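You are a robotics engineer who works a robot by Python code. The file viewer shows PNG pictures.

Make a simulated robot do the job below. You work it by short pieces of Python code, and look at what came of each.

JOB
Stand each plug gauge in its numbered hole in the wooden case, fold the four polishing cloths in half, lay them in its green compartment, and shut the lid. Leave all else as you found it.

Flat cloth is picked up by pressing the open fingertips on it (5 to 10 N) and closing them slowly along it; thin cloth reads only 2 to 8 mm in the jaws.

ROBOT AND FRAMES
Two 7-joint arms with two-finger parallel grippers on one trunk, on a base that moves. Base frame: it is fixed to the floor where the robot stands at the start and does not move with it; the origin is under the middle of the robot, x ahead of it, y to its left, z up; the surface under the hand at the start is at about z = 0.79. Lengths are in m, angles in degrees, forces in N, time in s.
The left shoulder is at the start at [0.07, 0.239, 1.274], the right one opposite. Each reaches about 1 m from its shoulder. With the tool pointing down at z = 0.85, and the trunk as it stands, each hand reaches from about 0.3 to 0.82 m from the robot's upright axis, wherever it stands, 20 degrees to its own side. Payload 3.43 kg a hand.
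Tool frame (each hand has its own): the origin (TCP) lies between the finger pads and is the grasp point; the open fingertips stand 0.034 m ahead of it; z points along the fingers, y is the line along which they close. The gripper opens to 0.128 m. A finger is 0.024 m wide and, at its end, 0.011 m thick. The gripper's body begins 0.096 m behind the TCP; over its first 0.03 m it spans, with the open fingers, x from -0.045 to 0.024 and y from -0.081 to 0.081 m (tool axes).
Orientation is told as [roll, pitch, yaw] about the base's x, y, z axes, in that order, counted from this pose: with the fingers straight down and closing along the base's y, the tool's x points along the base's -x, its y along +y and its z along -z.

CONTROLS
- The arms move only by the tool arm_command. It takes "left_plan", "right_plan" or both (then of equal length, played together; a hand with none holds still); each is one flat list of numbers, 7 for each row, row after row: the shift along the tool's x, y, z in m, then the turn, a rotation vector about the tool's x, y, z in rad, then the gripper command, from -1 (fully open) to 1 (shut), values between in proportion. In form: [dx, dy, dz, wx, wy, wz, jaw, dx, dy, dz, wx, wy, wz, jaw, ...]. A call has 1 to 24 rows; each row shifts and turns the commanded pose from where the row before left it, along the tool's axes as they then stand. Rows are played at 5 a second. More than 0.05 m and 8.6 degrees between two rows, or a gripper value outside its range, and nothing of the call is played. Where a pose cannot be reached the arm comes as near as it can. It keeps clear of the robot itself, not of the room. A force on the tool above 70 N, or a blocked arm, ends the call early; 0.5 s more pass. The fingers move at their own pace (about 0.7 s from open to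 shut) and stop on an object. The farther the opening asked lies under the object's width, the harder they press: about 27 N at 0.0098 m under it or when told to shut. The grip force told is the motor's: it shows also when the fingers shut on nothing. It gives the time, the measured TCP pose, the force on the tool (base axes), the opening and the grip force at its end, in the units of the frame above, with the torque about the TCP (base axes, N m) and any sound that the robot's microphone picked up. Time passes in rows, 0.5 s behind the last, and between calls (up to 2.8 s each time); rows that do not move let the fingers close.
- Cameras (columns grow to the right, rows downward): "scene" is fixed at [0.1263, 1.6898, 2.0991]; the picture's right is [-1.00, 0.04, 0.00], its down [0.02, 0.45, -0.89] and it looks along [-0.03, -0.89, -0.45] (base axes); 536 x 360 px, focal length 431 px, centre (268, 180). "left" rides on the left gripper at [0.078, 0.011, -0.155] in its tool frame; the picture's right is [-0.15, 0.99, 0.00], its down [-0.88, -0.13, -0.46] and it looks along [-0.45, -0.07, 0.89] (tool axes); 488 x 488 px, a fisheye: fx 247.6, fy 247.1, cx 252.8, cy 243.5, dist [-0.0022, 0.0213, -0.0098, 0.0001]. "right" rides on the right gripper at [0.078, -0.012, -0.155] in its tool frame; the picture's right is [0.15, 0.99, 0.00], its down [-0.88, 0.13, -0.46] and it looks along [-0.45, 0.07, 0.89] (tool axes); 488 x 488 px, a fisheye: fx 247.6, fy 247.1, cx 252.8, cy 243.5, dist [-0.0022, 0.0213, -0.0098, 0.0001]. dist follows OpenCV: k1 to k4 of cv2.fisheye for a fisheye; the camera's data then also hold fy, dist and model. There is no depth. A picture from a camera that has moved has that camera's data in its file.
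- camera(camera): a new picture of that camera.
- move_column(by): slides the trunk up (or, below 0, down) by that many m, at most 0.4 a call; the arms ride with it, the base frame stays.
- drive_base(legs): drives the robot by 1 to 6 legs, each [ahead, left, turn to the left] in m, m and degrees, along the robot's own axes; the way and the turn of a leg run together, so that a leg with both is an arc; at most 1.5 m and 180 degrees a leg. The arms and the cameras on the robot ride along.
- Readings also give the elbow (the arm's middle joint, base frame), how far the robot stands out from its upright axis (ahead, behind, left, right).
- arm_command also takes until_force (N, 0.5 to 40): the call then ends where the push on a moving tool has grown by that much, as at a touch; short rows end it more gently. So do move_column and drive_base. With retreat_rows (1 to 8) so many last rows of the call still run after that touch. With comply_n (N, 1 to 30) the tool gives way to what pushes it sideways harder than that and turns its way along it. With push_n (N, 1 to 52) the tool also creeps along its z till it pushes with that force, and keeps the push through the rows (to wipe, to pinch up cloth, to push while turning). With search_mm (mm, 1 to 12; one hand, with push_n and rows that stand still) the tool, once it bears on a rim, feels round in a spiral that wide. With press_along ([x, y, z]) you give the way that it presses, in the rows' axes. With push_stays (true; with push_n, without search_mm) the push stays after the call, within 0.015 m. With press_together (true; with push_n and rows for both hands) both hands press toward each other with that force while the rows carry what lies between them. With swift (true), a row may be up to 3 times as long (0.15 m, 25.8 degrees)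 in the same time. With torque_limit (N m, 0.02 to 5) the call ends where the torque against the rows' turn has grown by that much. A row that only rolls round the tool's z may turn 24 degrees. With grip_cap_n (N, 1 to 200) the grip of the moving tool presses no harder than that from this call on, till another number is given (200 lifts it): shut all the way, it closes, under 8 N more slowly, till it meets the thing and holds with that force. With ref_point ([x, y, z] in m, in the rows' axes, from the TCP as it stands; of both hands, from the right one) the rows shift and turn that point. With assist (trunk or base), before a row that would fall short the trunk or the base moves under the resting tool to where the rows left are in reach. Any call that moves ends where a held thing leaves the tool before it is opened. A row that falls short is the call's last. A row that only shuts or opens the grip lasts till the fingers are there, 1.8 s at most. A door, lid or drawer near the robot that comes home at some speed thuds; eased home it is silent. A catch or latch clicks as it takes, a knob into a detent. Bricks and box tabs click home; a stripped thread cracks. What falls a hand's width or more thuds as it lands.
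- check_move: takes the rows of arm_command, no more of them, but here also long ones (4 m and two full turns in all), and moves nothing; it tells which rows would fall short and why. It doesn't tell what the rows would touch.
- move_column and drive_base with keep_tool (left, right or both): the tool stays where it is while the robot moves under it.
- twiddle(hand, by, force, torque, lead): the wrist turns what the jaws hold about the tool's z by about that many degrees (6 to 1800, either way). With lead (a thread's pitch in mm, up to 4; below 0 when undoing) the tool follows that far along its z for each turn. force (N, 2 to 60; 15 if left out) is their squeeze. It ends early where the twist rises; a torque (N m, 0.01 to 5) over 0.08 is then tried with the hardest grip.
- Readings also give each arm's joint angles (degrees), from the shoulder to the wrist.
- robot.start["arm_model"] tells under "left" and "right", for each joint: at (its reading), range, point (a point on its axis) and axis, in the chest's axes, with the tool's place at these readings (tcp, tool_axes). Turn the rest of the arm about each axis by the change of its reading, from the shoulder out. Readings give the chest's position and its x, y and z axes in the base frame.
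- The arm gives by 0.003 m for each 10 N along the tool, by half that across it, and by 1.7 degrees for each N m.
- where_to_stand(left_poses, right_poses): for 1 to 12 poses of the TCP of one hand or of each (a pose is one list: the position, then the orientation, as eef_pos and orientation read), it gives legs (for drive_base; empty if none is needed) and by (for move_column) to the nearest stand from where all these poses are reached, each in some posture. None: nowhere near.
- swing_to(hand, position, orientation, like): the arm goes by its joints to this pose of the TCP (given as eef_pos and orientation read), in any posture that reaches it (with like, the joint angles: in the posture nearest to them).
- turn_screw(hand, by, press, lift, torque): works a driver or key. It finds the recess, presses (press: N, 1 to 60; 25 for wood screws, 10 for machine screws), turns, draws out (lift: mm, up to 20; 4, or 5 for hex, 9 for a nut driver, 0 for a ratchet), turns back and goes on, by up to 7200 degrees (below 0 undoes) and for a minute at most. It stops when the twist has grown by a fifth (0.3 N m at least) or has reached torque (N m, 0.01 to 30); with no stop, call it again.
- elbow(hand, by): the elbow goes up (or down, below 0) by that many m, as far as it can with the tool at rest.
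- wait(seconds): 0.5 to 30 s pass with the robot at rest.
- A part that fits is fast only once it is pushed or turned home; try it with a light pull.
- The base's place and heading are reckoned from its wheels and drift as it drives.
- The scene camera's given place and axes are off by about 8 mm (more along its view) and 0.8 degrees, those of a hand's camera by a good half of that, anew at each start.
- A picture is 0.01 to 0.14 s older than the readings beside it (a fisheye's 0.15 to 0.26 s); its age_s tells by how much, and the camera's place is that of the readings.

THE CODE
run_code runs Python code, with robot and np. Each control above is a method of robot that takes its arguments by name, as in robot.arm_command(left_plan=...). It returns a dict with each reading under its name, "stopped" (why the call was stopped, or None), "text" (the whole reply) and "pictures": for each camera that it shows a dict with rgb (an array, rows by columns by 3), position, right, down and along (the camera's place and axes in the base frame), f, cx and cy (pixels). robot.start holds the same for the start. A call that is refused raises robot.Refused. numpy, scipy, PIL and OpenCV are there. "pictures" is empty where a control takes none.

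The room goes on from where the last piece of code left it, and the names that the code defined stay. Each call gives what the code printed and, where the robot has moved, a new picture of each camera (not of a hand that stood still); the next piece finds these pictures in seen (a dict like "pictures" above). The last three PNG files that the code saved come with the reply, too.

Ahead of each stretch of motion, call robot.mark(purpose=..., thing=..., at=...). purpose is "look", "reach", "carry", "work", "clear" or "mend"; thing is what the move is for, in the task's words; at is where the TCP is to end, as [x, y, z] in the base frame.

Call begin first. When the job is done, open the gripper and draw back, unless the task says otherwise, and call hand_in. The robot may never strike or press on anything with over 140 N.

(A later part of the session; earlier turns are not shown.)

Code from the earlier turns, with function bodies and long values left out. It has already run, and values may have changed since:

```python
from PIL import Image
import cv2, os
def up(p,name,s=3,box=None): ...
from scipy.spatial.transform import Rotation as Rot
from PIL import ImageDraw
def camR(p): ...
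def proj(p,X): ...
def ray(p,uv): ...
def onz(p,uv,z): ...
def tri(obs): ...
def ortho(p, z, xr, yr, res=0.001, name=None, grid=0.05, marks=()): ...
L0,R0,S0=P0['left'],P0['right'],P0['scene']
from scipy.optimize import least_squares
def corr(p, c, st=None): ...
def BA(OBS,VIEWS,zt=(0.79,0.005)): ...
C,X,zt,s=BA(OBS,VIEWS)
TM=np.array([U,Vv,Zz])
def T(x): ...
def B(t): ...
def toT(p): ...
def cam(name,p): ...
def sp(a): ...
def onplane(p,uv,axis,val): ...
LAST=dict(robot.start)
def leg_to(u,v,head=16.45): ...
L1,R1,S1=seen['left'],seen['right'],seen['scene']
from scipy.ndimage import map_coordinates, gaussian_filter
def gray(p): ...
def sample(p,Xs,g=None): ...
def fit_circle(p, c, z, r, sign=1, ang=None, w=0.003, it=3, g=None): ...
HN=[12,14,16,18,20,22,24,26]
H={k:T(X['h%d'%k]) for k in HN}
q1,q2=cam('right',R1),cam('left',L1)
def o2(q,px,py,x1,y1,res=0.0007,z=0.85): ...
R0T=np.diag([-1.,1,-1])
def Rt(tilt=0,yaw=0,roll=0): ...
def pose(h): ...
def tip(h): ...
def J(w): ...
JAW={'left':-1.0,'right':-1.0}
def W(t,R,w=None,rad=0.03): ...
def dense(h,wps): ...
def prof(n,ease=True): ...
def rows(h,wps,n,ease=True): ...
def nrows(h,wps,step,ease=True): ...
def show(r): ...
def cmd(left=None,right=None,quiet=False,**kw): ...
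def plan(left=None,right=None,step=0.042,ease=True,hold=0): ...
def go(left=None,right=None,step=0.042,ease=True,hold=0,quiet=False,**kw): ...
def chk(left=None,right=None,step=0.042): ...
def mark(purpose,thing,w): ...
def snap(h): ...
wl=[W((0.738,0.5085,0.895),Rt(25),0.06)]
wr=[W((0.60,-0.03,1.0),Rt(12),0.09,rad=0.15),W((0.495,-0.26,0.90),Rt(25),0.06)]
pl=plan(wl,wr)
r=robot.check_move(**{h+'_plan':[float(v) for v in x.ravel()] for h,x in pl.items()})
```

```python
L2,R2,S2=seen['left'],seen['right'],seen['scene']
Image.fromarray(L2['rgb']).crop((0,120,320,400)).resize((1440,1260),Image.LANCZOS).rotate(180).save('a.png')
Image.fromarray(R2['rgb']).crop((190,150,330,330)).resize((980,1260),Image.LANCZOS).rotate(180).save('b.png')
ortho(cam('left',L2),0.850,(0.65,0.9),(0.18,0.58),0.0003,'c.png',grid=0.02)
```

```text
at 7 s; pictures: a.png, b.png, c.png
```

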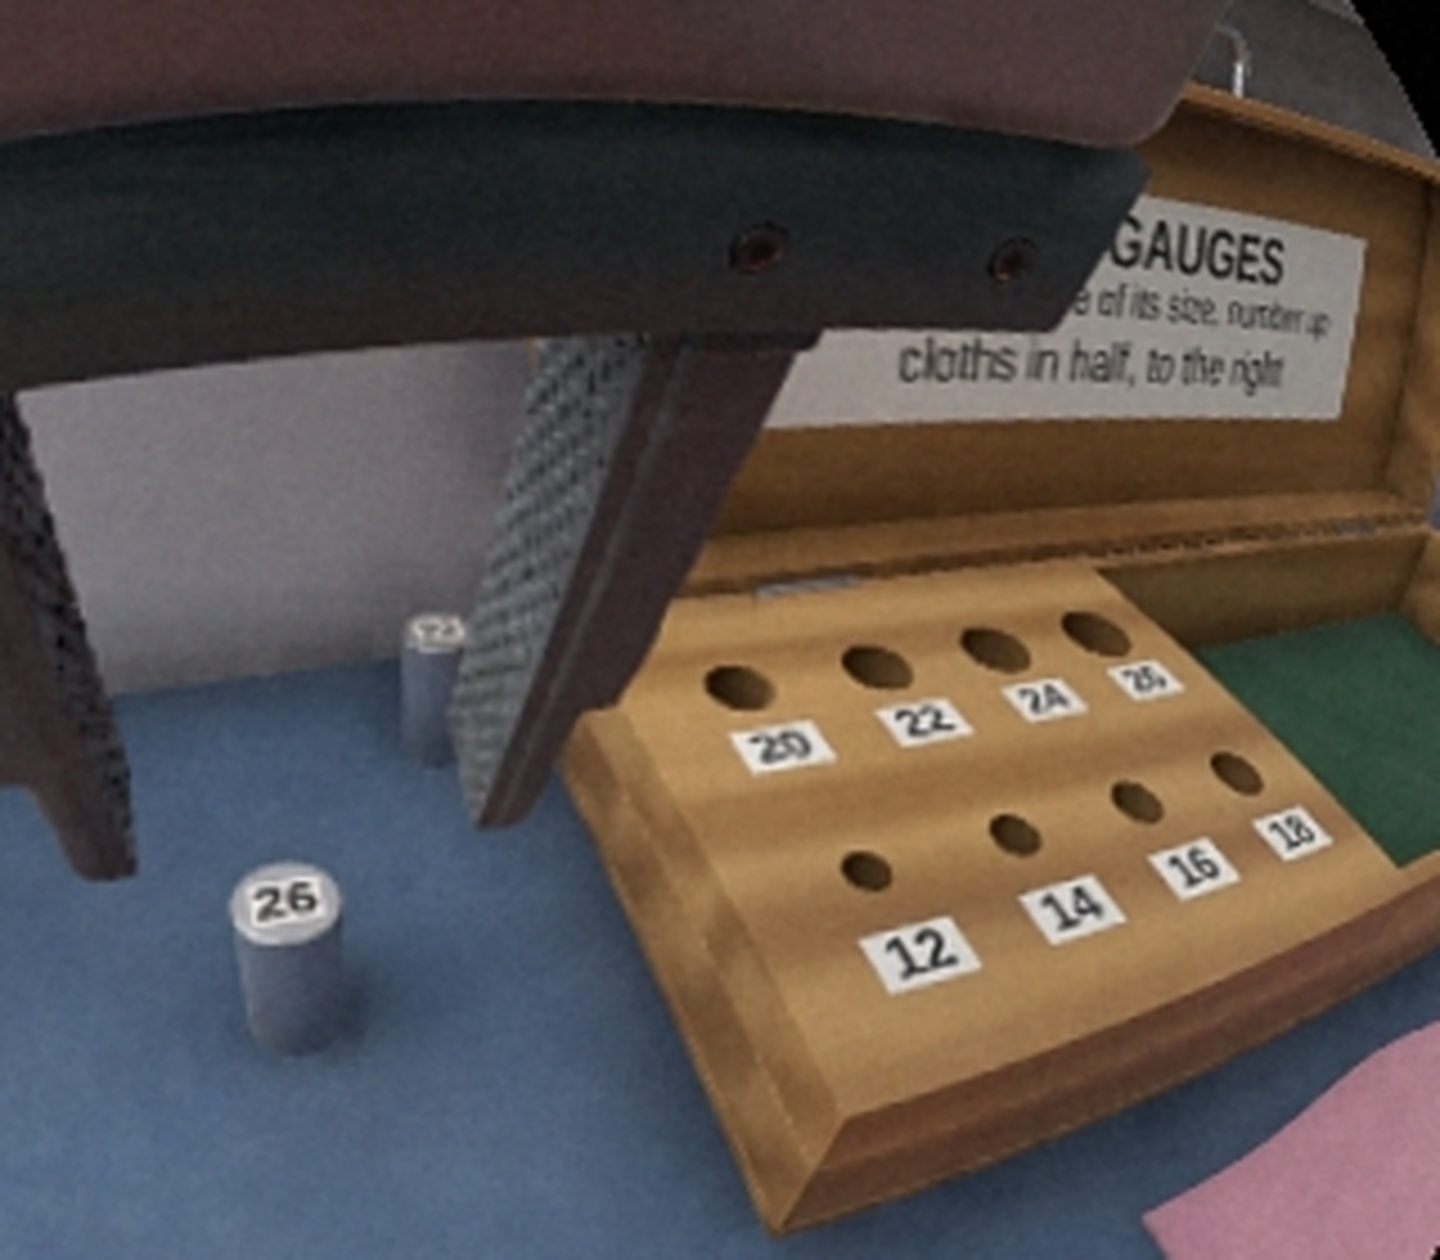

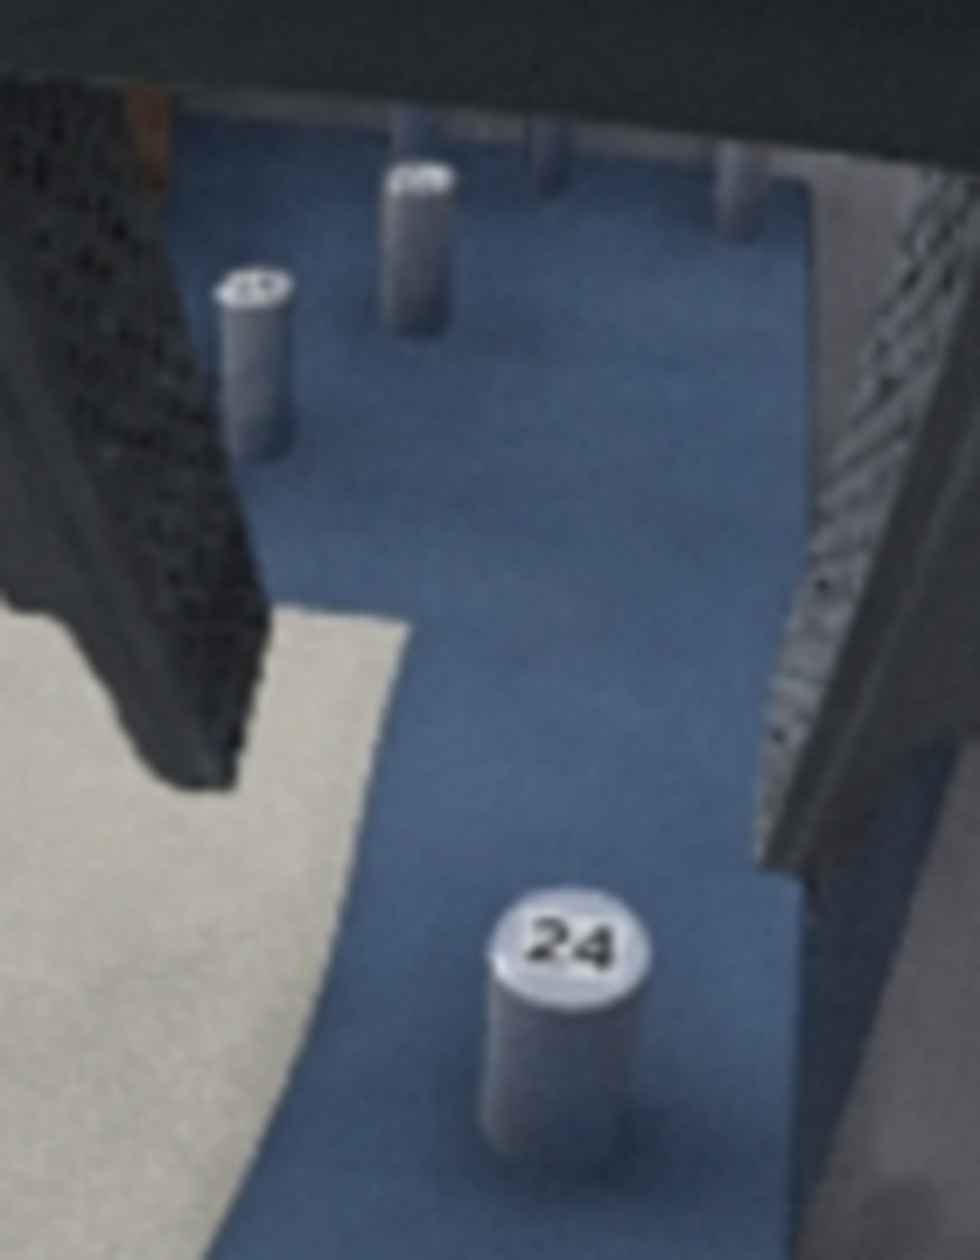

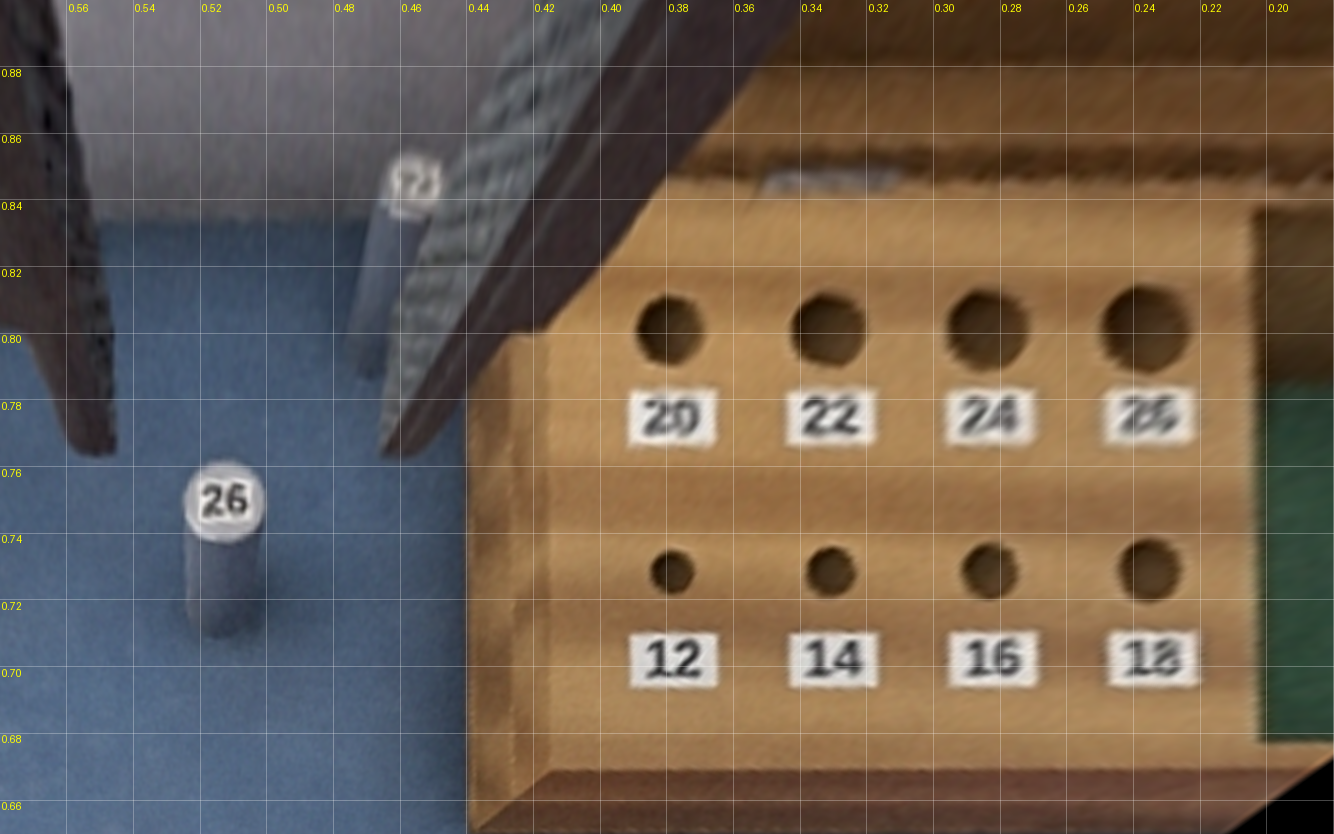

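```python
# views kept in table frame, raw (uncorrected)
VW={}; OB=[]
def addview(n,c,p,st=1): VW[n]=dict(c=c,p=toT(p),st=st)
ST={0:np.array([0,0.004,0.]),1:np.zeros(3)}
DV={}
def vcam(n,Cc=None,STt=None,dv=None):
    v=VW[n]; Cc=C if Cc is None else Cc; STt=ST if STt is None else STt
    s=STt[v['st']]; dv=DV.get(n,np.zeros(6)) if dv is None else dv
    return corr(v['p'],Cc[v['c']]+dv,np.r_[s,0.09,0.2])
ST[0]=np.array([0,-0.004,0.])
for n,c,p,st in [('L0','left',L0,0),('R0','right',R0,0),('L1','left',L1,1),('R1','right',R1,1),('L2','left',L2,1),('R2','right',R2,1)]: addview(n,c,p,st)
H={k:np.array([0.7288+0.0735*(i//4),0.375-0.048*(i%4),0.85]) for i,k in enumerate(HN)}
def obs_holes(n,ks,off=(0,0)):
    q=vcam(n)
    for k in ks:
        cc,r_,e=fit_circle(q,H[k][:2]+off,H[k][2],k/2000+0.0005,w=0.004,it=4)
        print(' ',n,k,((cc-H[k][:2])*1000).round(1),round(r_*2000,1),round(e,2),end=';')
        if e<0.45 and abs(r_*2000-k-0.3)<2.2: OB.append((n,'h%d'%k,proj(q,np.r_[cc,H[k][2]]),0.2))
    print()
def obs_top(n,name,c,z,d,w=0.004,sig=0.3,add=True):
    q=vcam(n); cc,r_,e=fit_circle(q,c,z,d/2000,sign=-1,w=w,it=4)
    print(' ',n,name,cc,round(r_*2000,1),round(e,2))
    if add: OB.append((n,name,proj(q,np.r_[cc,z]),sig))
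    return cc,r_
obs_holes('L0',HN); obs_holes('R0',[12,14,16,20]); obs_holes('R1',HN); obs_holes('L1',[14,16,18,26]); obs_holes('L2',HN,(0,0.003))
obs_top('L2','G26',(0.750,0.5128),0.85,24); obs_top('R1','G26',(0.752,0.502),0.85,25); obs_top('L1','G26',(0.753,0.5135),0.85,25)
c=onz(vcam('R2'),(330-571/7,330-947/7),0.842); print(c); obs_top('R2','G24',c,0.842,24)
c=onz(vcam('R1'),o2(q1,1293,552,0.9,0.65),0.842); obs_top('R1','G24',c,0.842,24,sig=0.5)
# cloth corners: sub-pixel
def corner(n,uv,win=3):
    g=VW[n]['p']['rgb'].astype(np.float32); g=np.ascontiguousarray(g[...,0]-0.5*g[...,2])
    c=cv2.cornerSubPix(g,np.array([[uv]],np.float32),(win,win),(-1,-1),(3,40,0.001))[0,0]
    return c
CC={'bNR':(0.3897,-0.2075),'bNL':(0.3948,0.0399),'bFR':(0.6402,-0.2152),'bFL':(0.6451,0.0322),'pNR':(0.392,0.0669),'pNL':(0.3889,0.3156),'pFL':(0.6387,0.3161),'pFR':(0.641,0.065),'rNR':(0.3856,0.3536),'rFR':(0.6354,0.3426),'rNL':(0.392,0.60),'rFL':(0.643,0.589),'yNR':(0.387,0.628),'yFR':(0.641,0.626),'yNL':(0.386,0.878),'yFL':(0.638,0.874)}
vis={'L0':'bNR bNL bFR bFL pNR pNL pFL rNR rFR rNL rFL yNR yFR yNL yFL','R0':'bNR bNL bFR bFL pNR pNL pFL rNR rFR pFR','L1':'pNR pNL pFL pFR rNR rFR rNL rFL yNR yFR yNL yFL bFL','R1':'bNR bNL bFR bFL pNR pNL pFL rNR rFR rNL rFL yNR yFR yFL','L2':'pFL rFR rFL yFR','R2':'bNR bFR bFL bNL pFR'}
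for n,s in vis.items():
    for k in s.split():
        uv=proj(vcam(n),np.array([CC[k][0],CC[k][1]-0.004,0.794])); c=corner(n,uv,5); c=corner(n,c,3)
        d=np.linalg.norm(c-uv); print(n,k,round(float(d),1),end='; ')
        if d<5: OB.append((n,k,c,0.5))
```

```text
L0 12 [-1.  -0.5] 12.6 0.38;  L0 14 [-0.2 -0.2] 14.1 0.17;  L0 16 [-0.5 -0.6] 16.1 0.13;  L0 18 [ 0.1 -0.7] 17.8 0.23;  L0 20 [-0.6 -0.6] 20.0 0.2;  L0 22 [-0.6 -0.5] 21.6 0.22;  L0 24 [-0.4  0.1] 23.6 0.25;  L0 26 [0.1 0.1] 25.8 0.3;
  R0 12 [-0.8 -1.7] 12.0 0.28;  R0 14 [ 0.  -1.4] 12.9 0.15;  R0 16 [-1.  -1.8] 14.8 0.17;  R0 20 [-1.6 -1.8] 18.3 0.28;
  R1 12 [ 0.2 -1.2] 11.2 0.11;  R1 14 [ 0.5 -0.4] 13.3 0.3;  R1 16 [ 1.  -0.5] 15.6 0.2;  R1 18 [ 1.2 -0.4] 17.4 0.25;  R1 20 [-0.3 -0.3] 19.1 0.16;  R1 22 [ 0.  -0.3] 20.6 0.13;  R1 24 [ 0.6 -0. ] 22.7 0.33;  R1 26 [0.3 0.6] 24.8 0.2;
  L1 14 [-0.5 -1. ] 14.7 0.22;  L1 16 [-0.4 -0.8] 16.2 0.27;  L1 18 [-0. -1.] 18.0 0.22;  L1 26 [-0.3 -0.5] 26.0 0.2;
  L2 12 [-0.3  3.3] 13.0 0.1;  L2 14 [-0.3  3.9] 14.9 0.15;  L2 16 [-0.2  4.1] 16.8 0.15;  L2 18 [0.1 4.1] 18.9 0.21;  L2 20 [-1.5  4. ] 20.5 0.2;  L2 22 [-1.6  4.5] 22.5 0.24;  L2 24 [-1.4  4.8] 24.4 0.24;  L2 26 [-1.   5.4] 26.4 0.2;
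  L2 G26 [0.7495 0.5129] 24.2 0.19
  R1 G26 [0.7519 0.5025] 25.2 0.24
  L1 G26 [0.7534 0.5142] 23.6 0.38
[ 0.5114 -0.2688  0.842 ]
  R2 G24 [ 0.5108 -0.2694] 23.2 0.16
  R1 G24 [ 0.5143 -0.2645] 24.5 0.38
L0 bNR 1.9; L0 bNL 1.4; L0 bFR 1.2; L0 bFL 0.9; L0 pNR 1.2; L0 pNL 1.2; L0 pFL 0.7; L0 rNR 1.6; L0 rFR 1.0; L0 rNL 0.2; L0 rFL 0.1; L0 yNR 0.4; L0 yFR 1.3; L0 yNL 0.6; L0 yFL 0.5; R0 bNR 1.5; R0 bNL 0.9; R0 bFR 1.2; R0 bFL 0.7; R0 pNR 1.0; R0 pNL 0.9; R0 pFL 0.2; R0 rNR 0.8; R0 rFR 0.7; R0 pFR 0.6; L1 pNR 1.0; L1 pNL 1.3; L1 pFL 1.0; L1 pFR 3.2; L1 rNR 1.7; L1 rFR 1.2; L1 rNL 0.4; L1 rFL 0.5; L1 yNR 0.7; L1 yFR 1.3; L1 yNL 1.2; L1 yFL 0.7; L1 bFL 3.3; R1 bNR 0.4; R1 bNL 0.7; R1 bFR 0.3; R1 bFL 0.1; R1 pNR 0.8; R1 pNL 0.9; R1 pFL 0.8; R1 rNR 1.5; R1 rFR 0.8; R1 rNL 0.1; R1 rFL 0.5; R1 yNR 0.3; R1 yFR 1.1; R1 yFL 0.6; L2 pFL 1.5; L2 rFR 1.6; L2 rFL 3.9; L2 yFR 2.1; R2 bNR 1.9; R2 bFR 1.9; R2 bFL 1.4; Traceback (most recent call last):
  File "code12", line 39, in <module>
    uv=proj(vcam(n),np.array([CC[k][0],CC[k][1]-0.004,0.794])); c=corner(n,uv,5); c=corner(n,c,3)
                                                                  ~~~~~~^^^^^^^^
  File "code12", line 33, in corner
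    c=cv2.cornerSubPix(g,np.array([[uv]],np.float32),(win,win),(-1,-1),(3,40,0.001))[0,0]
      ~~~~~~~~~~~~~~~~^^^^^^^^^^^^^^^^^^^^^^^^^^^^^^^^^^^^^^^^^^^^^^^^^^^^^^^^^^^^^^
cv2.error: OpenCV(4.12.0) /io/opencv/modules/imgproc/src/cornersubpix.cpp:99: error: (-215:Assertion failed) Rect(0, 0, src.cols, src.rows).contains(cT) in function 'cornerSubPix'
at 7 s; pictures: none, as the robot has not moved
```

```python
PT={}; GRID=np.array([0.7288,0.375,0.0735,0.048,0.0,0.85]); ZT=0.7925
def gridpts(g):
    c,s=np.cos(g[4]),np.sin(g[4])
    return {k:np.array([g[0]+c*g[2]*(i//4)+s*g[3]*(i%4),g[1]+s*g[2]*(i//4)-c*g[3]*(i%4),g[5]]) for i,k in enumerate(HN)}
from scipy.sparse import lil_matrix
def BA2(verbose=True,extra=None):
    global GRID,H,ZT
    names=sorted({o[1] for o in OB if o[1][0]!='h'}); views=sorted({o[0] for o in OB}); sts=[s for s in ST if s!=1]
    for nm in names:
        if nm not in PT:
            oo=[(vcam(o[0]),o[2]) for o in OB if o[1]==nm]
            PT[nm]=onz(*oo[0],0.842 if nm[0]=='G' else 0.794)
    x0=np.r_[C['left'],C['right'],GRID,ZT,0.842,np.ravel([ST[s] for s in sts]),np.ravel([DV.get(v,np.zeros(6)) for v in views]),np.ravel([PT[n] for n in names])]
    a=20+3*len(sts); b=a+6*len(views)
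    byv={v:[o for o in OB if o[0]==v] for v in views}
    def un(x):
        S={1:np.zeros(3)}; S.update(dict(zip(sts,x[20:a].reshape(-1,3))))
        return {'left':x[:6],'right':x[6:12]},x[12:18],x[18],x[19],S,dict(zip(views,x[a:b].reshape(-1,6))),dict(zip(names,x[b:].reshape(-1,3)))
    def f(x):
        Cc,g,zt,zg,S,D,P=un(x); P=dict(P); P.update({'h%d'%k:v for k,v in gridpts(g).items()}); r=[]
        for v in views:
            q=vcam(v,Cc,S,D[v]); oo=byv[v]
            r.append(((proj(q,np.array([P[o[1]] for o in oo]))-np.array([o[2] for o in oo]))/np.array([o[3] for o in oo])[:,None]).ravel())
        for v in views: r+=[D[v][:3]/0.001,D[v][3:]/0.0004]
        for c in Cc: r+=[Cc[c][:3]/0.006,Cc[c][3:]/0.003]
        for s in sts: r.append(S[s]/np.array([.01,.01,.02]))
        r.append([(zt-0.79)/0.005])
        for n in names:
            if n[0] in 'bpry' and n[1] in 'NF': r.append([(P[n][2]-zt-0.002)/0.001])
            if n[0]=='G': r.append([(P[n][2]-zg)/0.0005])
        if extra: r.append(extra(Cc,g,zt,zg,P))
        return np.concatenate(r)
    s=least_squares(f,x0,loss='soft_l1',x_scale=0.001,max_nfev=40)
    Cc,GRID,ZT,zg,S,D,P=un(s.x); C.update(Cc); ST.update(S); DV.update(D); PT.update(P); H=gridpts(GRID)
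    sd=np.sqrt(np.diag(np.linalg.inv(s.jac.T@s.jac)))
    if verbose:
        print('rms',np.std(s.fun),'\nC',Cc,'\nsd',sd[:12],'\ngrid',GRID,sd[12:18],'zt',ZT,'zg',zg,'ST',S)
        for n in names:
            if n[0]=='G': print(n,P[n])
    return s
s=BA2()
```

```text
rms 0.6339821239948658 
C {'left': array([ 0.0098,  0.0024,  0.0059,  0.0006, -0.0007,  0.0029]), 'right': array([-0.0054,  0.0055, -0.0003, -0.0008,  0.0015,  0.0025])} 
sd [0.0023 0.0017 0.0021 0.0023 0.002  0.0018 0.003  0.002  0.0021 0.0023 0.002  0.002 ] 
grid [0.7346 0.3759 0.0736 0.0479 0.0063 0.8487] [0.0018 0.0023 0.0003 0.0001 0.0026 0.002 ] zt 0.7913416668517316 zg 0.838177852402628 ST {1: array([0., 0., 0.]), 0: array([ 0.0004, -0.0009, -0.0008])}
G24 [ 0.5183 -0.2671  0.8381]
G26 [0.7654 0.511  0.8382]
at 7 s; pictures: none, as the robot has not moved
```

```python
def toolcam(h,p,Cc=None):
    # camera in the tool frame, from a picture taken at the present pose
    pos,R=pose(h); q=toT(p); t=dict(p)
    t['position']=R.T@(q['position']-pos)
    for k in ('right','down','along'): t[k]=R.T@q[k]
    return t
TC={'left':toolcam('left',L2),'right':toolcam('right',R2)}
for h in TC: print({k:TC[h][k] for k in ('position','right','down','along')})
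def overlay(p,q,lines,box,s,name=None):
    I=Image.fromarray(p['rgb']).crop(box); I=I.resize((I.width*s,I.height*s),Image.BICUBIC); d=ImageDraw.Draw(I)
    for L,col in lines:
        uv=(proj(q,np.array(L))+0.5-np.array(box[:2]))*s
        d.line([tuple(x) for x in uv],fill=col,width=1)
    if name: I.save(name)
    return I
def fing(w): return [([(0.012,sg*w/2,-0.02),(0.012,sg*w/2,0.034),(-0.012,sg*w/2,0.034),(-0.012,sg*w/2,-0.02)],'lime') for sg in (1,-1)]+[([(0.012,sg*w/2,0.034),(0.012,sg*(w/2+0.011),0.034)],'red') for sg in (1,-1)]
def boost(p,g=0.6): q=dict(p); q['rgb']=(255*(p['rgb']/255.)**g).astype(np.uint8); return q
overlay(boost(L2),corr(TC['left'],C['left']),fing(0.0591),(180,190,340,280),9,'a.png')
overlay(boost(R2),corr(TC['right'],C['right']),fing(0.0591),(180,190,340,280),9,'b.png')
A=overlay(boost(L1),corr(TC['left'],C['left']),fing(0.128),(140,185,380,275),6); Bq=overlay(boost(R1),corr(TC['right'],C['right']),fing(0.128),(140,185,380,275),6)
Image.fromarray(np.vstack([np.array(A),np.array(Bq)])).save('c.png')
```

```text
{'position': array([ 0.0778,  0.0109, -0.1555]), 'right': array([-0.1469,  0.9892, -0.0024]), 'down': array([-0.881 , -0.132 , -0.4542]), 'along': array([-0.4497, -0.0646,  0.8908])}
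{'position': array([ 0.0774, -0.0111, -0.1552]), 'right': array([ 0.146 ,  0.9892, -0.002 ]), 'down': array([-0.8808,  0.1291, -0.4555]), 'along': array([-0.4504,  0.0684,  0.8902])}
at 7 s; pictures: a.png, b.png, c.png
```

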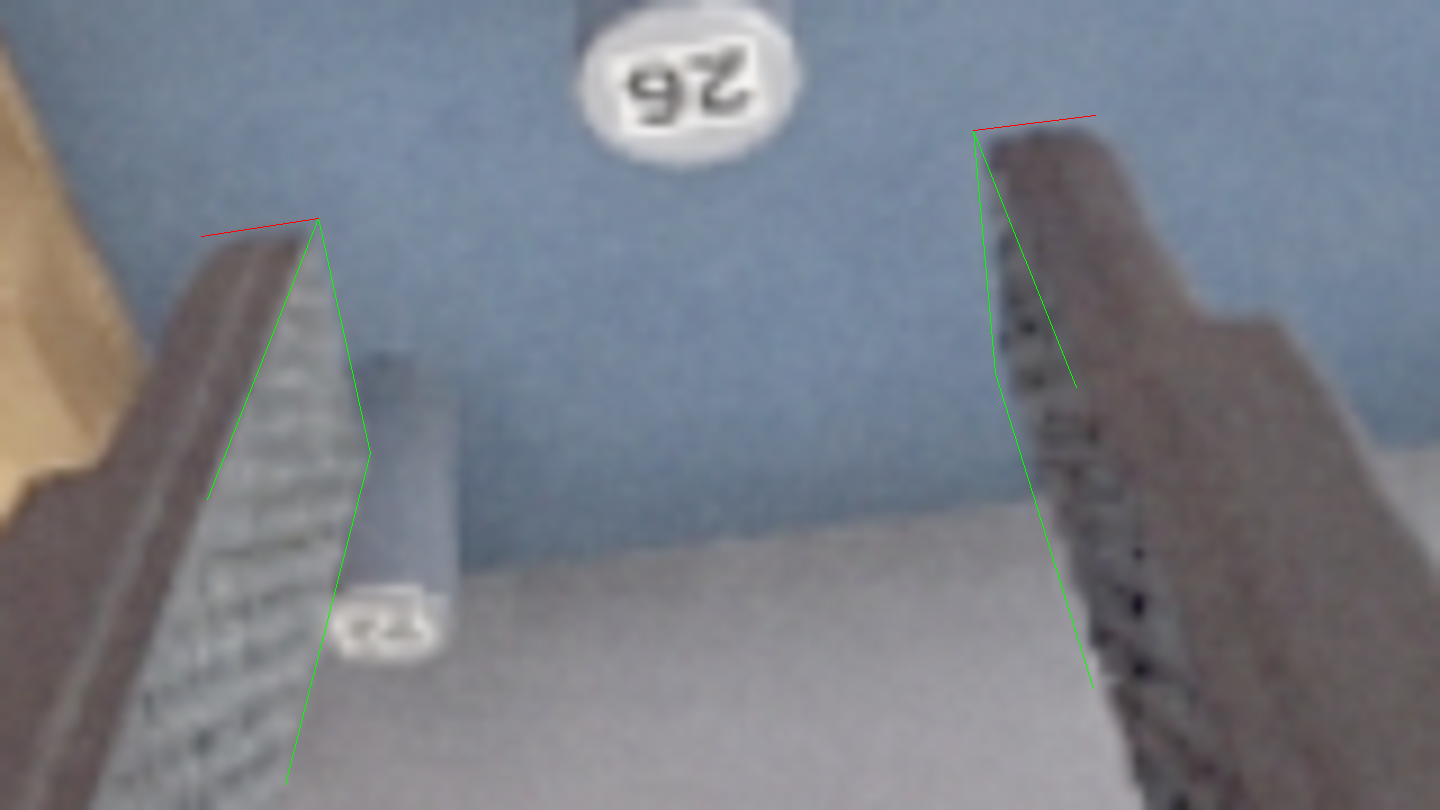

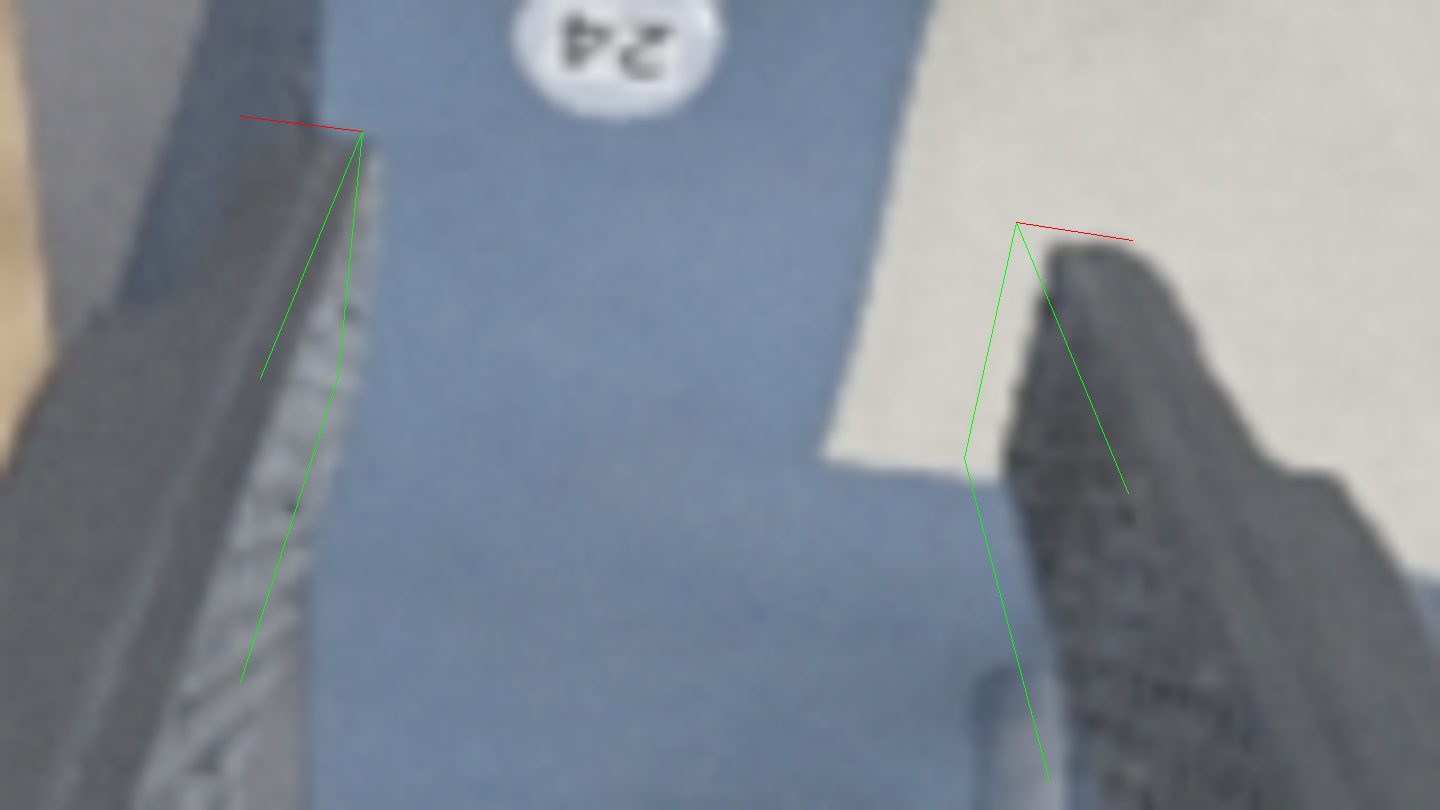

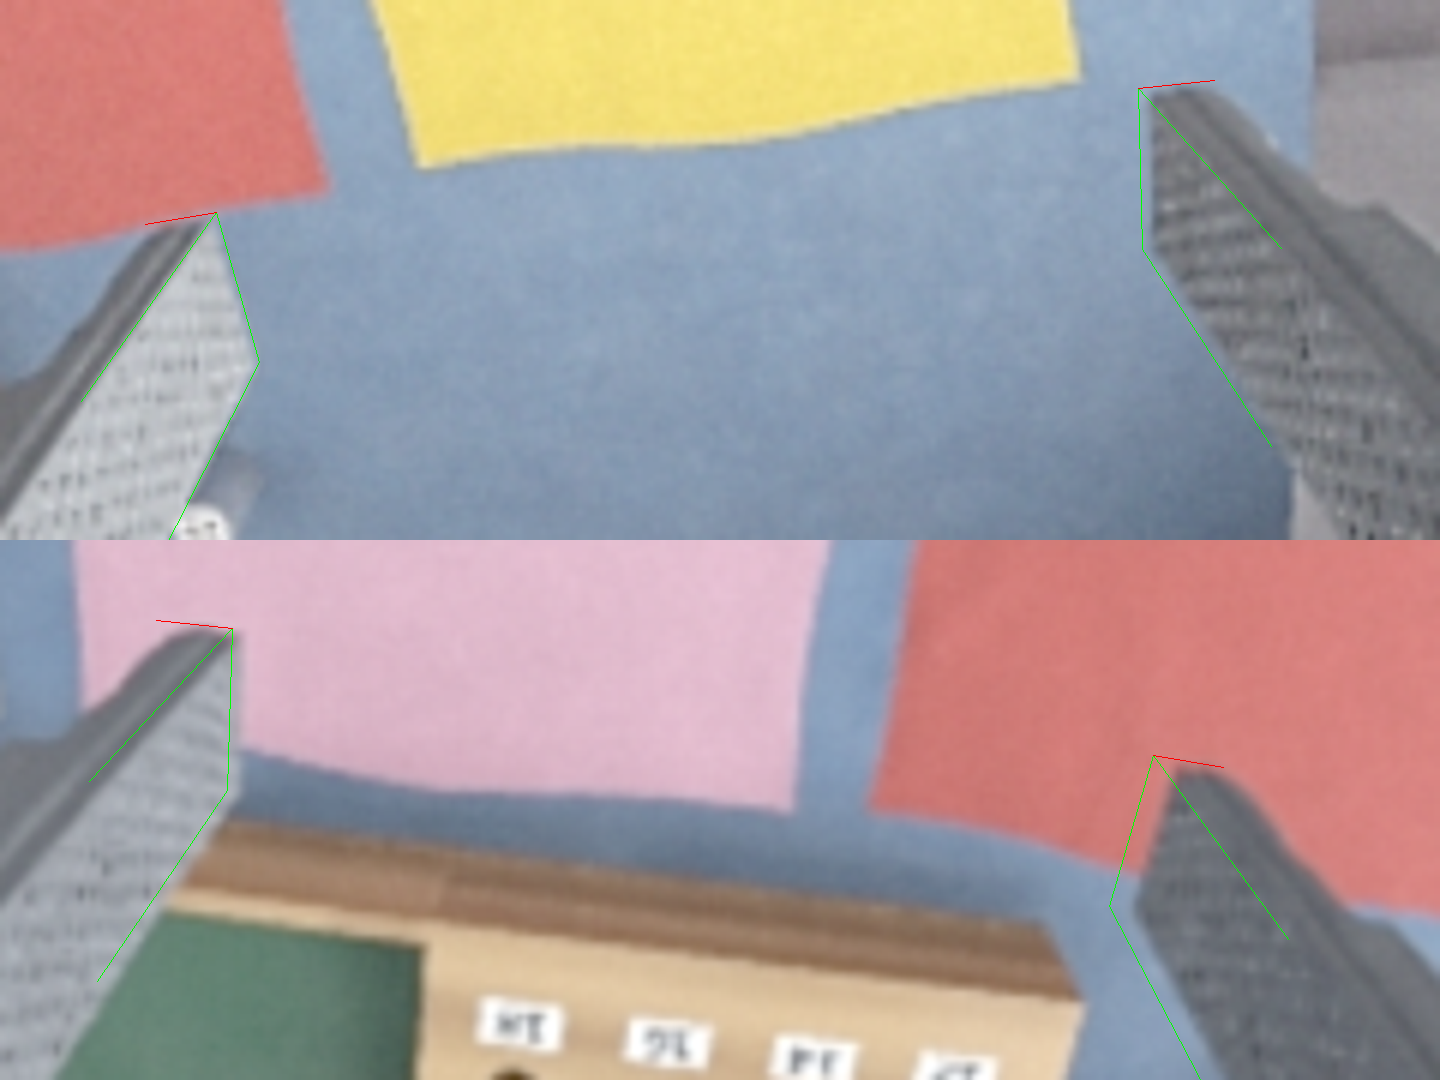

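```python
def snap(h):
    r=robot.camera(camera=h); LAST.update({k:v for k,v in r.items() if k not in('pictures',)}); return r['pictures'][h]
r=robot.camera(camera='left'); print(list(r.keys()))
pl_=snap('left'); pr_=snap('right'); show(r)
TC={'left':toolcam('left',pl_),'right':toolcam('right',pr_)}
for h in TC: print({k:TC[h][k] for k in ('position','right','down','along')})
print(L2['position'],pl_['position'],R2['position'],pr_['position'])
FO=[]
for h,w,box,s_,pts in [('left',0.0591,(180,190),9,[(314,232),(366,452),(985,143),(1006,370)]),('right',0.0591,(180,190),9,[(378,145),(357,372),(1050,243),(1003,460)]),('left',0.1281,(140,185),6,[(213,220),(259,362),(1153,96),(1154,250)]),('right',0.1281,(140,185),6,[(243,98),(238,252),(1176,228),(1135,368)])]:
    for (sy,sx),pt in zip([(-1,1),(-1,-1),(1,1),(1,-1)],pts): FO.append((h,w,sy,sx,np.array(box)+np.array(pt)/s_-0.5))
def extra(Cc,g,zt,zg,P):
    q={h:corr(TC[h],Cc[h]) for h in TC}
    return np.concatenate([(proj(q[h],np.array([sx*0.0112,sy*(w/2+0.0003),0.034]))-uv)/np.array([0.3,0.6]) for h,w,sy,sx,uv in FO])
s=BA2(extra=extra); print(extra(C,0,0,0,0).round(1))
```

```text
['stopped', 'text', 'taken', 'pictures']
left tip [0.7374 0.5083 0.8966] rpy [ -0.  -25.   -0.1] F [-0.7  0.8  1.3] w 0.0591 gf 0.1
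right tip [ 0.4943 -0.26    0.9001] rpy [ -0.  -25.2   0.2] F [ 1.1 -0.4 -0.8] w 0.0591 gf 0.1
t 7.4 stopped: None ['taken']
{'position': array([ 0.0778,  0.0109, -0.1555]), 'right': array([-0.1469,  0.9892, -0.0024]), 'down': array([-0.881 , -0.132 , -0.4542]), 'along': array([-0.4497, -0.0646,  0.8908])}
{'position': array([ 0.0774, -0.0111, -0.1552]), 'right': array([ 0.146 ,  0.9892, -0.002 ]), 'down': array([-0.8808,  0.1291, -0.4555]), 'along': array([-0.4504,  0.0684,  0.8902])}
[0.4157 0.6645 1.0354] [0.4157 0.6645 1.0354] [ 0.4066 -0.1633  1.0384] [ 0.4066 -0.1633  1.0384]
rms 0.6823035078429645 
C {'left': array([ 0.0107,  0.0025,  0.0069,  0.0001, -0.0016,  0.0053]), 'right': array([-0.0037,  0.0047,  0.0006, -0.0035,  0.0002,  0.0049])} 
sd [0.002  0.0014 0.0014 0.0003 0.0004 0.0004 0.0022 0.0015 0.0013 0.0003 0.0005 0.0004] 
grid [0.7363 0.3745 0.0738 0.0481 0.007  0.846 ] [0.0007 0.0005 0.0002 0.0001 0.0019 0.0006] zt 0.7882814193944925 zg 0.8353888972484037 ST {1: array([0., 0., 0.]), 0: array([ 0.0014, -0.0013, -0.0007])}
G24 [ 0.5204 -0.2696  0.8353]
G26 [0.767  0.51   0.8355]
[ 1.4 -0.1  0.3  0.2  1.  -0.2  0.6  0.3  1.8  0.1  0.9  0.8  0.  -0.7 -1.5  0.2  0.1  0.3 -2.5  0.1 -1.3  0.1 -0.5 -0.5 -0.7 -0.3 -0.5 -0.7  0.1
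 -0.1 -0.5  0.3]
at 7 s; pictures: none, as the robot has not moved
```

```python
def extra(Cc,g,zt,zg,P):
    q={h:corr(TC[h],Cc[h]) for h in TC}
    def rr(n): return np.concatenate([(proj(q[h],np.array([sx*(0.0112+n[0]),sy*(w/2+n[1]),0.034+n[2]]))-uv)/np.array([0.3,0.6]) for h,w,sy,sx,uv in FO])
    r0=rr([0,0,0]); Jm=np.array([(rr(np.eye(3)[i]*1e-4)-r0)/1e-4 for i in range(3)]).T
    pr=np.diag(1/np.array([0.0007,0.0007,0.0015])); A=np.vstack([Jm,pr]); b=np.r_[r0,0,0,0]
    n=-np.linalg.lstsq(A,b,rcond=None)[0]; extra.n=n
    return b+A@n
s=BA2(extra=extra); print(extra.n)
g=PT['G26']; ZG=g[2]
w1=W((g[0]-0.004,g[1],ZG+0.012),Rt(25),0.046,rad=0.02); w2=W((g[0]+0.002,g[1],ZG-0.017),Rt(25),0.042)
mark('reach','plug gauge 26',w2); go(left=[w1,w2],step=0.022)
L3=snap('left'); addview('L3','left',L3)
c,r_=obs_top('L3','G26',g,ZG,26,add=False)
overlay(boost(L3),vcam('L3'),[([(g[0]+0.013*np.cos(a),g[1]+0.013*np.sin(a),z) for a in np.linspace(0,6.29,40)],'lime') for z in (ZG,ZT)],(190,170,330,290),9,'a.png')
```

```text
rms 0.663372873669577 
C {'left': array([ 0.0098,  0.0028,  0.0065,  0.0002, -0.001 ,  0.0036]), 'right': array([-0.0051,  0.0046,  0.0002, -0.0036,  0.0009,  0.0032])} 
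sd [0.0021 0.0015 0.0014 0.0003 0.0008 0.0012 0.0024 0.0015 0.0013 0.0003 0.0009 0.0012] 
grid [0.7354 0.3745 0.0738 0.0481 0.0067 0.8474] [0.0009 0.0005 0.0003 0.0001 0.0019 0.0012] zt 0.7898531587431721 zg 0.8367497146794072 ST {1: array([0., 0., 0.]), 0: array([ 0.001 , -0.0016, -0.0007])}
G24 [ 0.5194 -0.2697  0.8367]
G26 [0.7662 0.51   0.8368]
[ 0.      0.0006 -0.0008]
left tip [0.75   0.511  0.8712] rpy [  0.1 -24.9  -0.1] F [-1.   0.7  0.9] w 0.0467 gf 0.0
right tip [ 0.494  -0.2598  0.9005] rpy [ -0.  -25.2   0.2] F [ 1.7 -0.2 -0.4] w 0.0591 gf 0.0
t 8.4 stopped: None ['left hand out of reach, approached as far as the arm can: row 3 (row 3: joint 1, 2 at its end (1 is at the shoulder); short by 0.024 m and 0.0 degrees)', "left joints allow a turn about the tool's z of: [270.0, -70.0]"]
  L3 G26 [0.7659 0.5117] 26.0 0.15
at 8 s; pictures: scene, left, a.png
```

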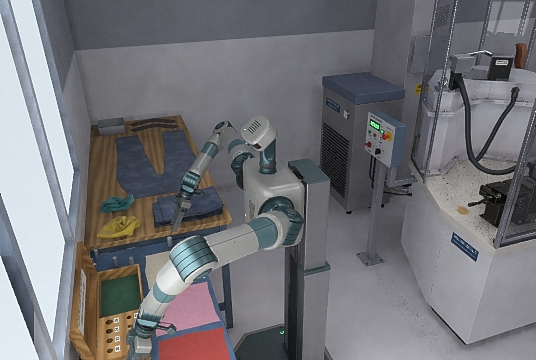

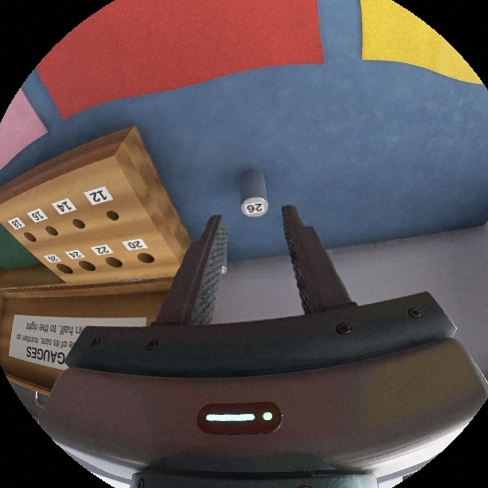

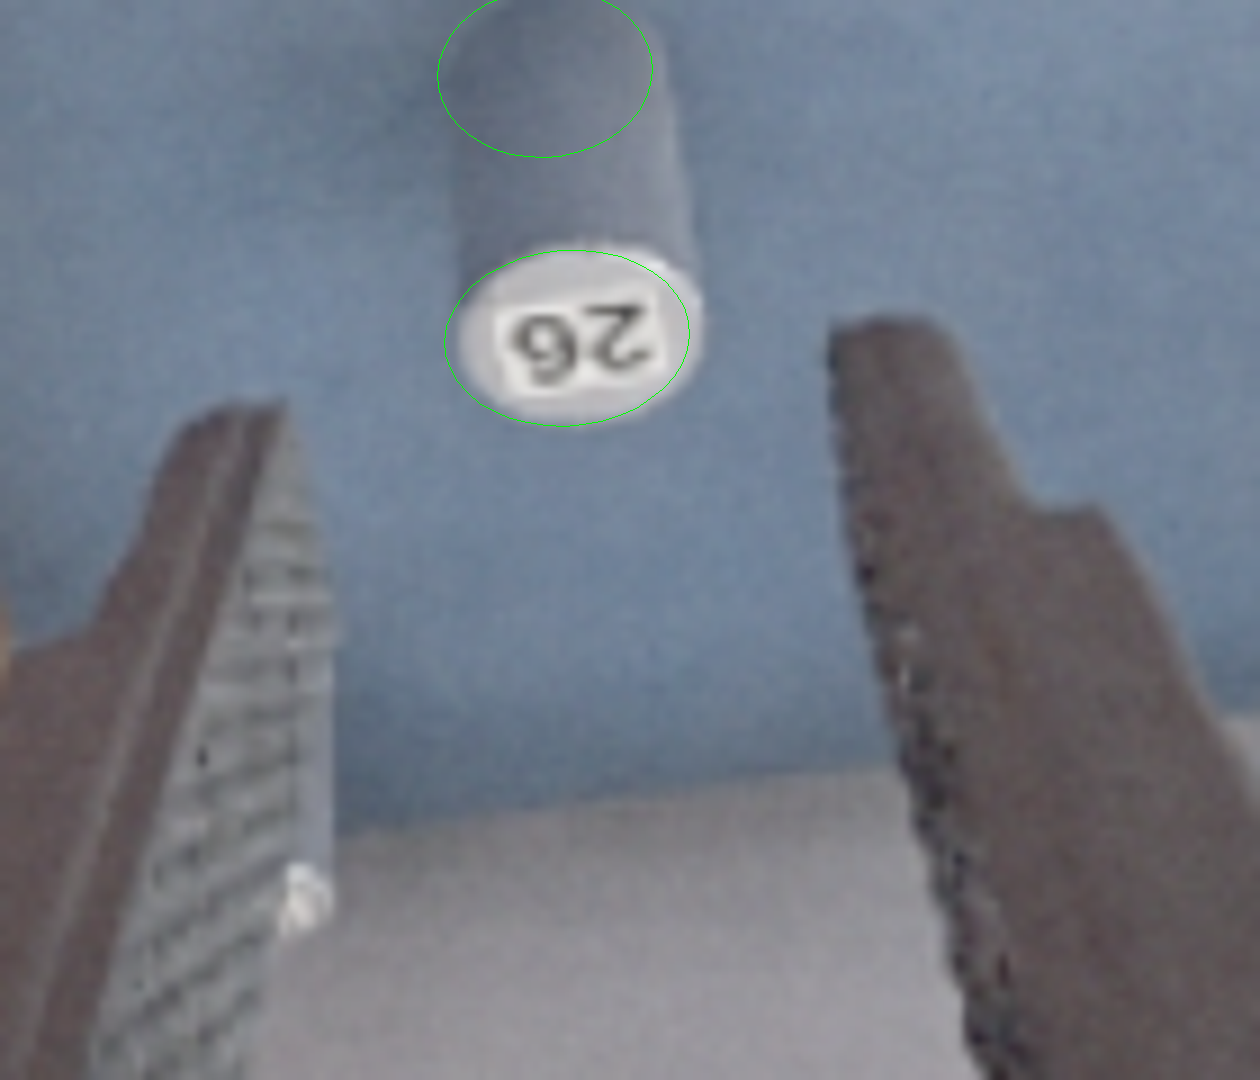

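```python
print(LAST['text'])
AM=robot.start['arm_model']
def fk(h,q,full=False):
    m=AM[h]; R=np.eye(3); t=np.zeros(3); pts=[]
    for i in range(7):
        a=np.array(m['axis'][i]); a=a/np.linalg.norm(a); p=np.array(m['point'][i])
        pts.append(R@p+t)
        Ri=Rot.from_rotvec(a*np.radians(q[i]-m['at'][i])).as_matrix()
        t=R@(p-Ri@p)+t; R=R@Ri
    CA=np.array(LAST['chest axes']).T; cp=np.array(LAST['chest position'])
    P=T(CA@(R@np.array(m['tcp'])+t)+cp); RR=TM@CA@R@np.array(m['tool_axes']).T
    if full: return P,RR,np.array([T(CA@x+cp) for x in pts])
    return P,RR
for h in ('left','right'):
    P,RR,pts=fk(h,LAST[h+'_joint angles'],True); print(h,P,pose(h)[0],np.abs(RR-pose(h)[1]).max(),pts[3],T(LAST[h+'_elbow']))
def ik(h,w,q0,reg=1e-4):
    lo,hi=np.array(AM[h]['range']).T
    def f(q):
        P,RR=fk(h,q); return np.r_[P-w['p'],0.3*Rot.from_matrix(RR@w['R'].T).as_rotvec(),reg*np.radians(q-q0)*10]
    s=least_squares(f,np.clip(q0,lo+1,hi-1),bounds=(lo,hi)); return s.x,np.linalg.norm(s.fun[:6])
rng=np.random.default_rng(0)
lo,hi=np.array(AM['left']['range']).T
sol=[]
for i in range(40):
    q,e=ik('left',w1,rng.uniform(lo,hi))
    if e<0.002: sol.append(q)
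for q in sorted(sol,key=lambda q:q[1]): print(q.round(0),fk('left',q,True)[2][3].round(2))
```

```text
taken
left [0.7325 0.5091 0.9053] [0.7357 0.511  0.902 ] 0.003743236370167602 [0.5036 0.6571 1.3944] [0.5046 0.6601 1.393 ]
right [ 0.4761 -0.2623  0.9317] [ 0.4795 -0.2598  0.9313] 0.002308193156954661 [ 0.1497 -0.4784  1.2763] [ 0.1506 -0.4751  1.278 ]
[ 38. -23.  42. 104. 154.  98. 136.] [0.43 0.28 0.97]
[ 101.  -23.  138.  104.  -55.  -45. -101.] [0.56 0.28 1.33]
[ 106.  -17.  147.  104.  -55.  -38. -109.] [0.57 0.32 1.36]
[ 106.  -17.  147.  104.  -55.  -38. -109.] [0.57 0.32 1.36]
[106. -17. 147. 104. 125.  38.  71.] [0.57 0.32 1.36]
[  32.  -15.   30.  104.  -16. -102.  -32.] [0.4  0.34 0.93]
[  26.    2.   11.  104.    2. -105.  -10.] [0.37 0.45 0.9 ]
[  25.   13.   -1.  104.   13. -103.    4.] [0.36 0.52 0.91]
[ 32.  37. -31. 104.  36. -90.  33.] [0.37 0.68 0.99]
[  33.   38.  -32.  104. -144.   89. -147.] [0.37 0.68 1.  ]
[ 106.   38. -147.  104.   54.  -34.   89.] [0.5  0.68 1.34]
[ 39.  44. -44. 104.  41. -83.  41.] [0.38 0.71 1.04]
[  95.   47. -128.  104. -125.   46. -104.] [0.47 0.72 1.29]
[  91.   49. -122.  104. -125.   49. -107.] [0.46 0.73 1.27]
[ 52.  50. -65. 104.  47. -74.  51.] [0.4  0.74 1.1 ]
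[  53.   50.  -66.  104. -133.   73. -129.] [0.4  0.74 1.11]
[  80.   52. -105.  104.   54.  -57.   66.] [0.44 0.75 1.22]
[  59.   52.  -75.  104. -131.   69. -125.] [0.41 0.75 1.14]
[  79.   52. -103.  104. -127.   58. -115.] [0.44 0.75 1.21]
[ 63.  52. -80. 104.  50. -67.  57.] [0.42 0.75 1.15]
[ 65.  53. -84. 104.  51. -66.  58.] [0.42 0.75 1.16]
at 8 s; pictures: none, as the robot has not moved
```

```python
qa=np.array(LAST['left_joint angles']); print(qa,LAST['right_joint angles'],LAST['trunk travel left (down, up)'])
def follow(h,wps,q,n=10):
    pts,s,p,R=dense(h,wps)
    for f in np.linspace(0,1,n)[1:]:
        x=np.array([np.interp(f*s[-1],s,pts[:,k]) for k in range(7)])
        q,e=ik(h,dict(p=x[:3],R=Rot.from_rotvec(x[3:6]).as_matrix()@R),q)
    return q,e
def sim(qa,qb):
    for f in np.linspace(0,1,9):
        P,RR,pts=fk('left',qa+(qb-qa)*f,True); print(round(f,2),(P+0.034*RR[:,2]).round(3),RR[:,2].round(2),'elbow',pts[3].round(2))
for wa,wb in [(None,W((0.738,0.511,0.90),Rt(25))),(W((0.60,0.66,0.97),Rt(15)),W((0.68,0.56,0.95),Rt(25)))]:
    q=qa if wa is None else follow('left',[wa],qa)[0]
    sg=np.sign(qa[4]); qb,e=ik('left',wb,np.array([88,50,-115,104,54,-55,70.]) if qa[5]<0 else np.array([88,50,-115,104,-127,55,-110.]))
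    print(q.round(),qb.round(),e); sim(q,qb)
```

```text
[-66.4 146.3  22.9 108.6  49.9 -29.3  99.6] [62.2, 95.7, -92.8, 140.7, -136.3, 54.3, -119.6] [-0.754, 0.186]
[-66. 146.  23. 109.  50. -29. 100.] [  92.   54. -114.  112.   57.  -58.   70.] 6.654343387195855e-07
0.0 [0.747 0.509 0.875] [ 0.42  0.   -0.91] elbow [0.5  0.66 1.39]
0.12 [0.74  0.726 0.981] [ 0.51  0.27 -0.82] elbow [0.4  0.73 1.46]
0.25 [0.661 0.872 1.024] [ 0.47  0.41 -0.78] elbow [0.29 0.79 1.47]
0.38 [0.58  0.928 0.988] [ 0.41  0.42 -0.81] elbow [0.2  0.83 1.42]
0.5 [0.55  0.897 0.91 ] [ 0.38  0.31 -0.87] elbow [0.17 0.86 1.33]
0.62 [0.577 0.803 0.843] [ 0.38  0.14 -0.91] elbow [0.19 0.86 1.25]
0.75 [0.634 0.682 0.821] [ 0.39 -0.01 -0.92] elbow [0.26 0.84 1.2 ]
0.88 [0.691 0.574 0.844] [ 0.39 -0.07 -0.92] elbow [0.35 0.81 1.21]
1.0 [0.738 0.511 0.9  ] [ 0.42 -0.   -0.91] elbow [0.43 0.76 1.27]
[-36. 144. -13. 121.  90. -11.  53.] [  97.   66. -113.  122.   60.  -62.   65.] 1.8571850111994603e-06
0.0 [0.6  0.66 0.97] [ 0.26  0.   -0.97] elbow [0.38 0.69 1.53]
0.12 [0.562 0.758 1.007] [ 0.33  0.09 -0.94] elbow [0.28 0.75 1.54]
0.25 [0.516 0.806 0.999] [ 0.35  0.1  -0.93] elbow [0.19 0.8  1.5 ]
0.38 [0.491 0.806 0.96 ] [ 0.36  0.05 -0.93] elbow [0.14 0.83 1.43]
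0.5 [0.498 0.766 0.914] [ 0.36 -0.04 -0.93] elbow [0.13 0.85 1.35]
0.62 [0.531 0.705 0.885] [ 0.36 -0.12 -0.93] elbow [0.16 0.86 1.29]
0.75 [0.578 0.64  0.88 ] [ 0.35 -0.16 -0.92] elbow [0.22 0.85 1.25]
0.88 [0.629 0.587 0.902] [ 0.36 -0.12 -0.92] elbow [0.29 0.84 1.25]
1.0 [0.68 0.56 0.95] [ 0.42 -0.   -0.91] elbow [0.36 0.81 1.29]
at 8 s; pictures: none, as the robot has not moved
```

```python
def eul(R): return [float(v) for v in Rot.from_matrix(TM.T@R@R0T).as_euler('xyz',degrees=True)]
wa=W((0.58,0.65,1.0),Rt(15),0.046); wb=W((0.68,0.55,0.98),Rt(25))
chk(left=[wa])
mark('mend','left arm posture for plug gauge 26',wb)
r=go(left=[wa])
qb,e=ik('left',wb,np.array([92,60,-113,122,58,-60,65.])); print(qb.round(),e)
r=robot.swing_to(hand='left',position=[float(v) for v in B(wb['p'])],orientation=eul(wb['R']),like=[float(v) for v in qb]); LAST.update(r); show(r); print(LAST['left_joint angles'])
```

```text
8 rows: every row is in reach
left tip [0.5794 0.65   0.9983] rpy [ -0.3 -15.1   0.2] F [-0.6  0.6  0.4] w 0.0455 gf 0.0
right tip [ 0.4947 -0.2597  0.9002] rpy [ -0.  -25.2   0.2] F [ 1.1 -0.6 -0.2] w 0.0591 gf 0.1
t 10.6 stopped: None ["left joints allow a turn about the tool's z of: [230.0, -120.0]"]
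[  99.   66. -110.  123.   64.  -66.   65.] 9.186255245123175e-07
left tip [0.6797 0.5504 0.98  ] rpy [ -0.  -24.8  -0.1] F [-1.6  1.1  0.5] w 0.0455 gf 0.0
right tip [ 0.4944 -0.2596  0.9002] rpy [ -0.  -25.2   0.2] F [ 1.  -0.5 -0.5] w 0.0591 gf 0.1
t 16.8 stopped: None []
[96.3, 66.5, -105.9, 124.3, 63.8, -67.9, 64.0]
at 17 s; pictures: scene, left
```

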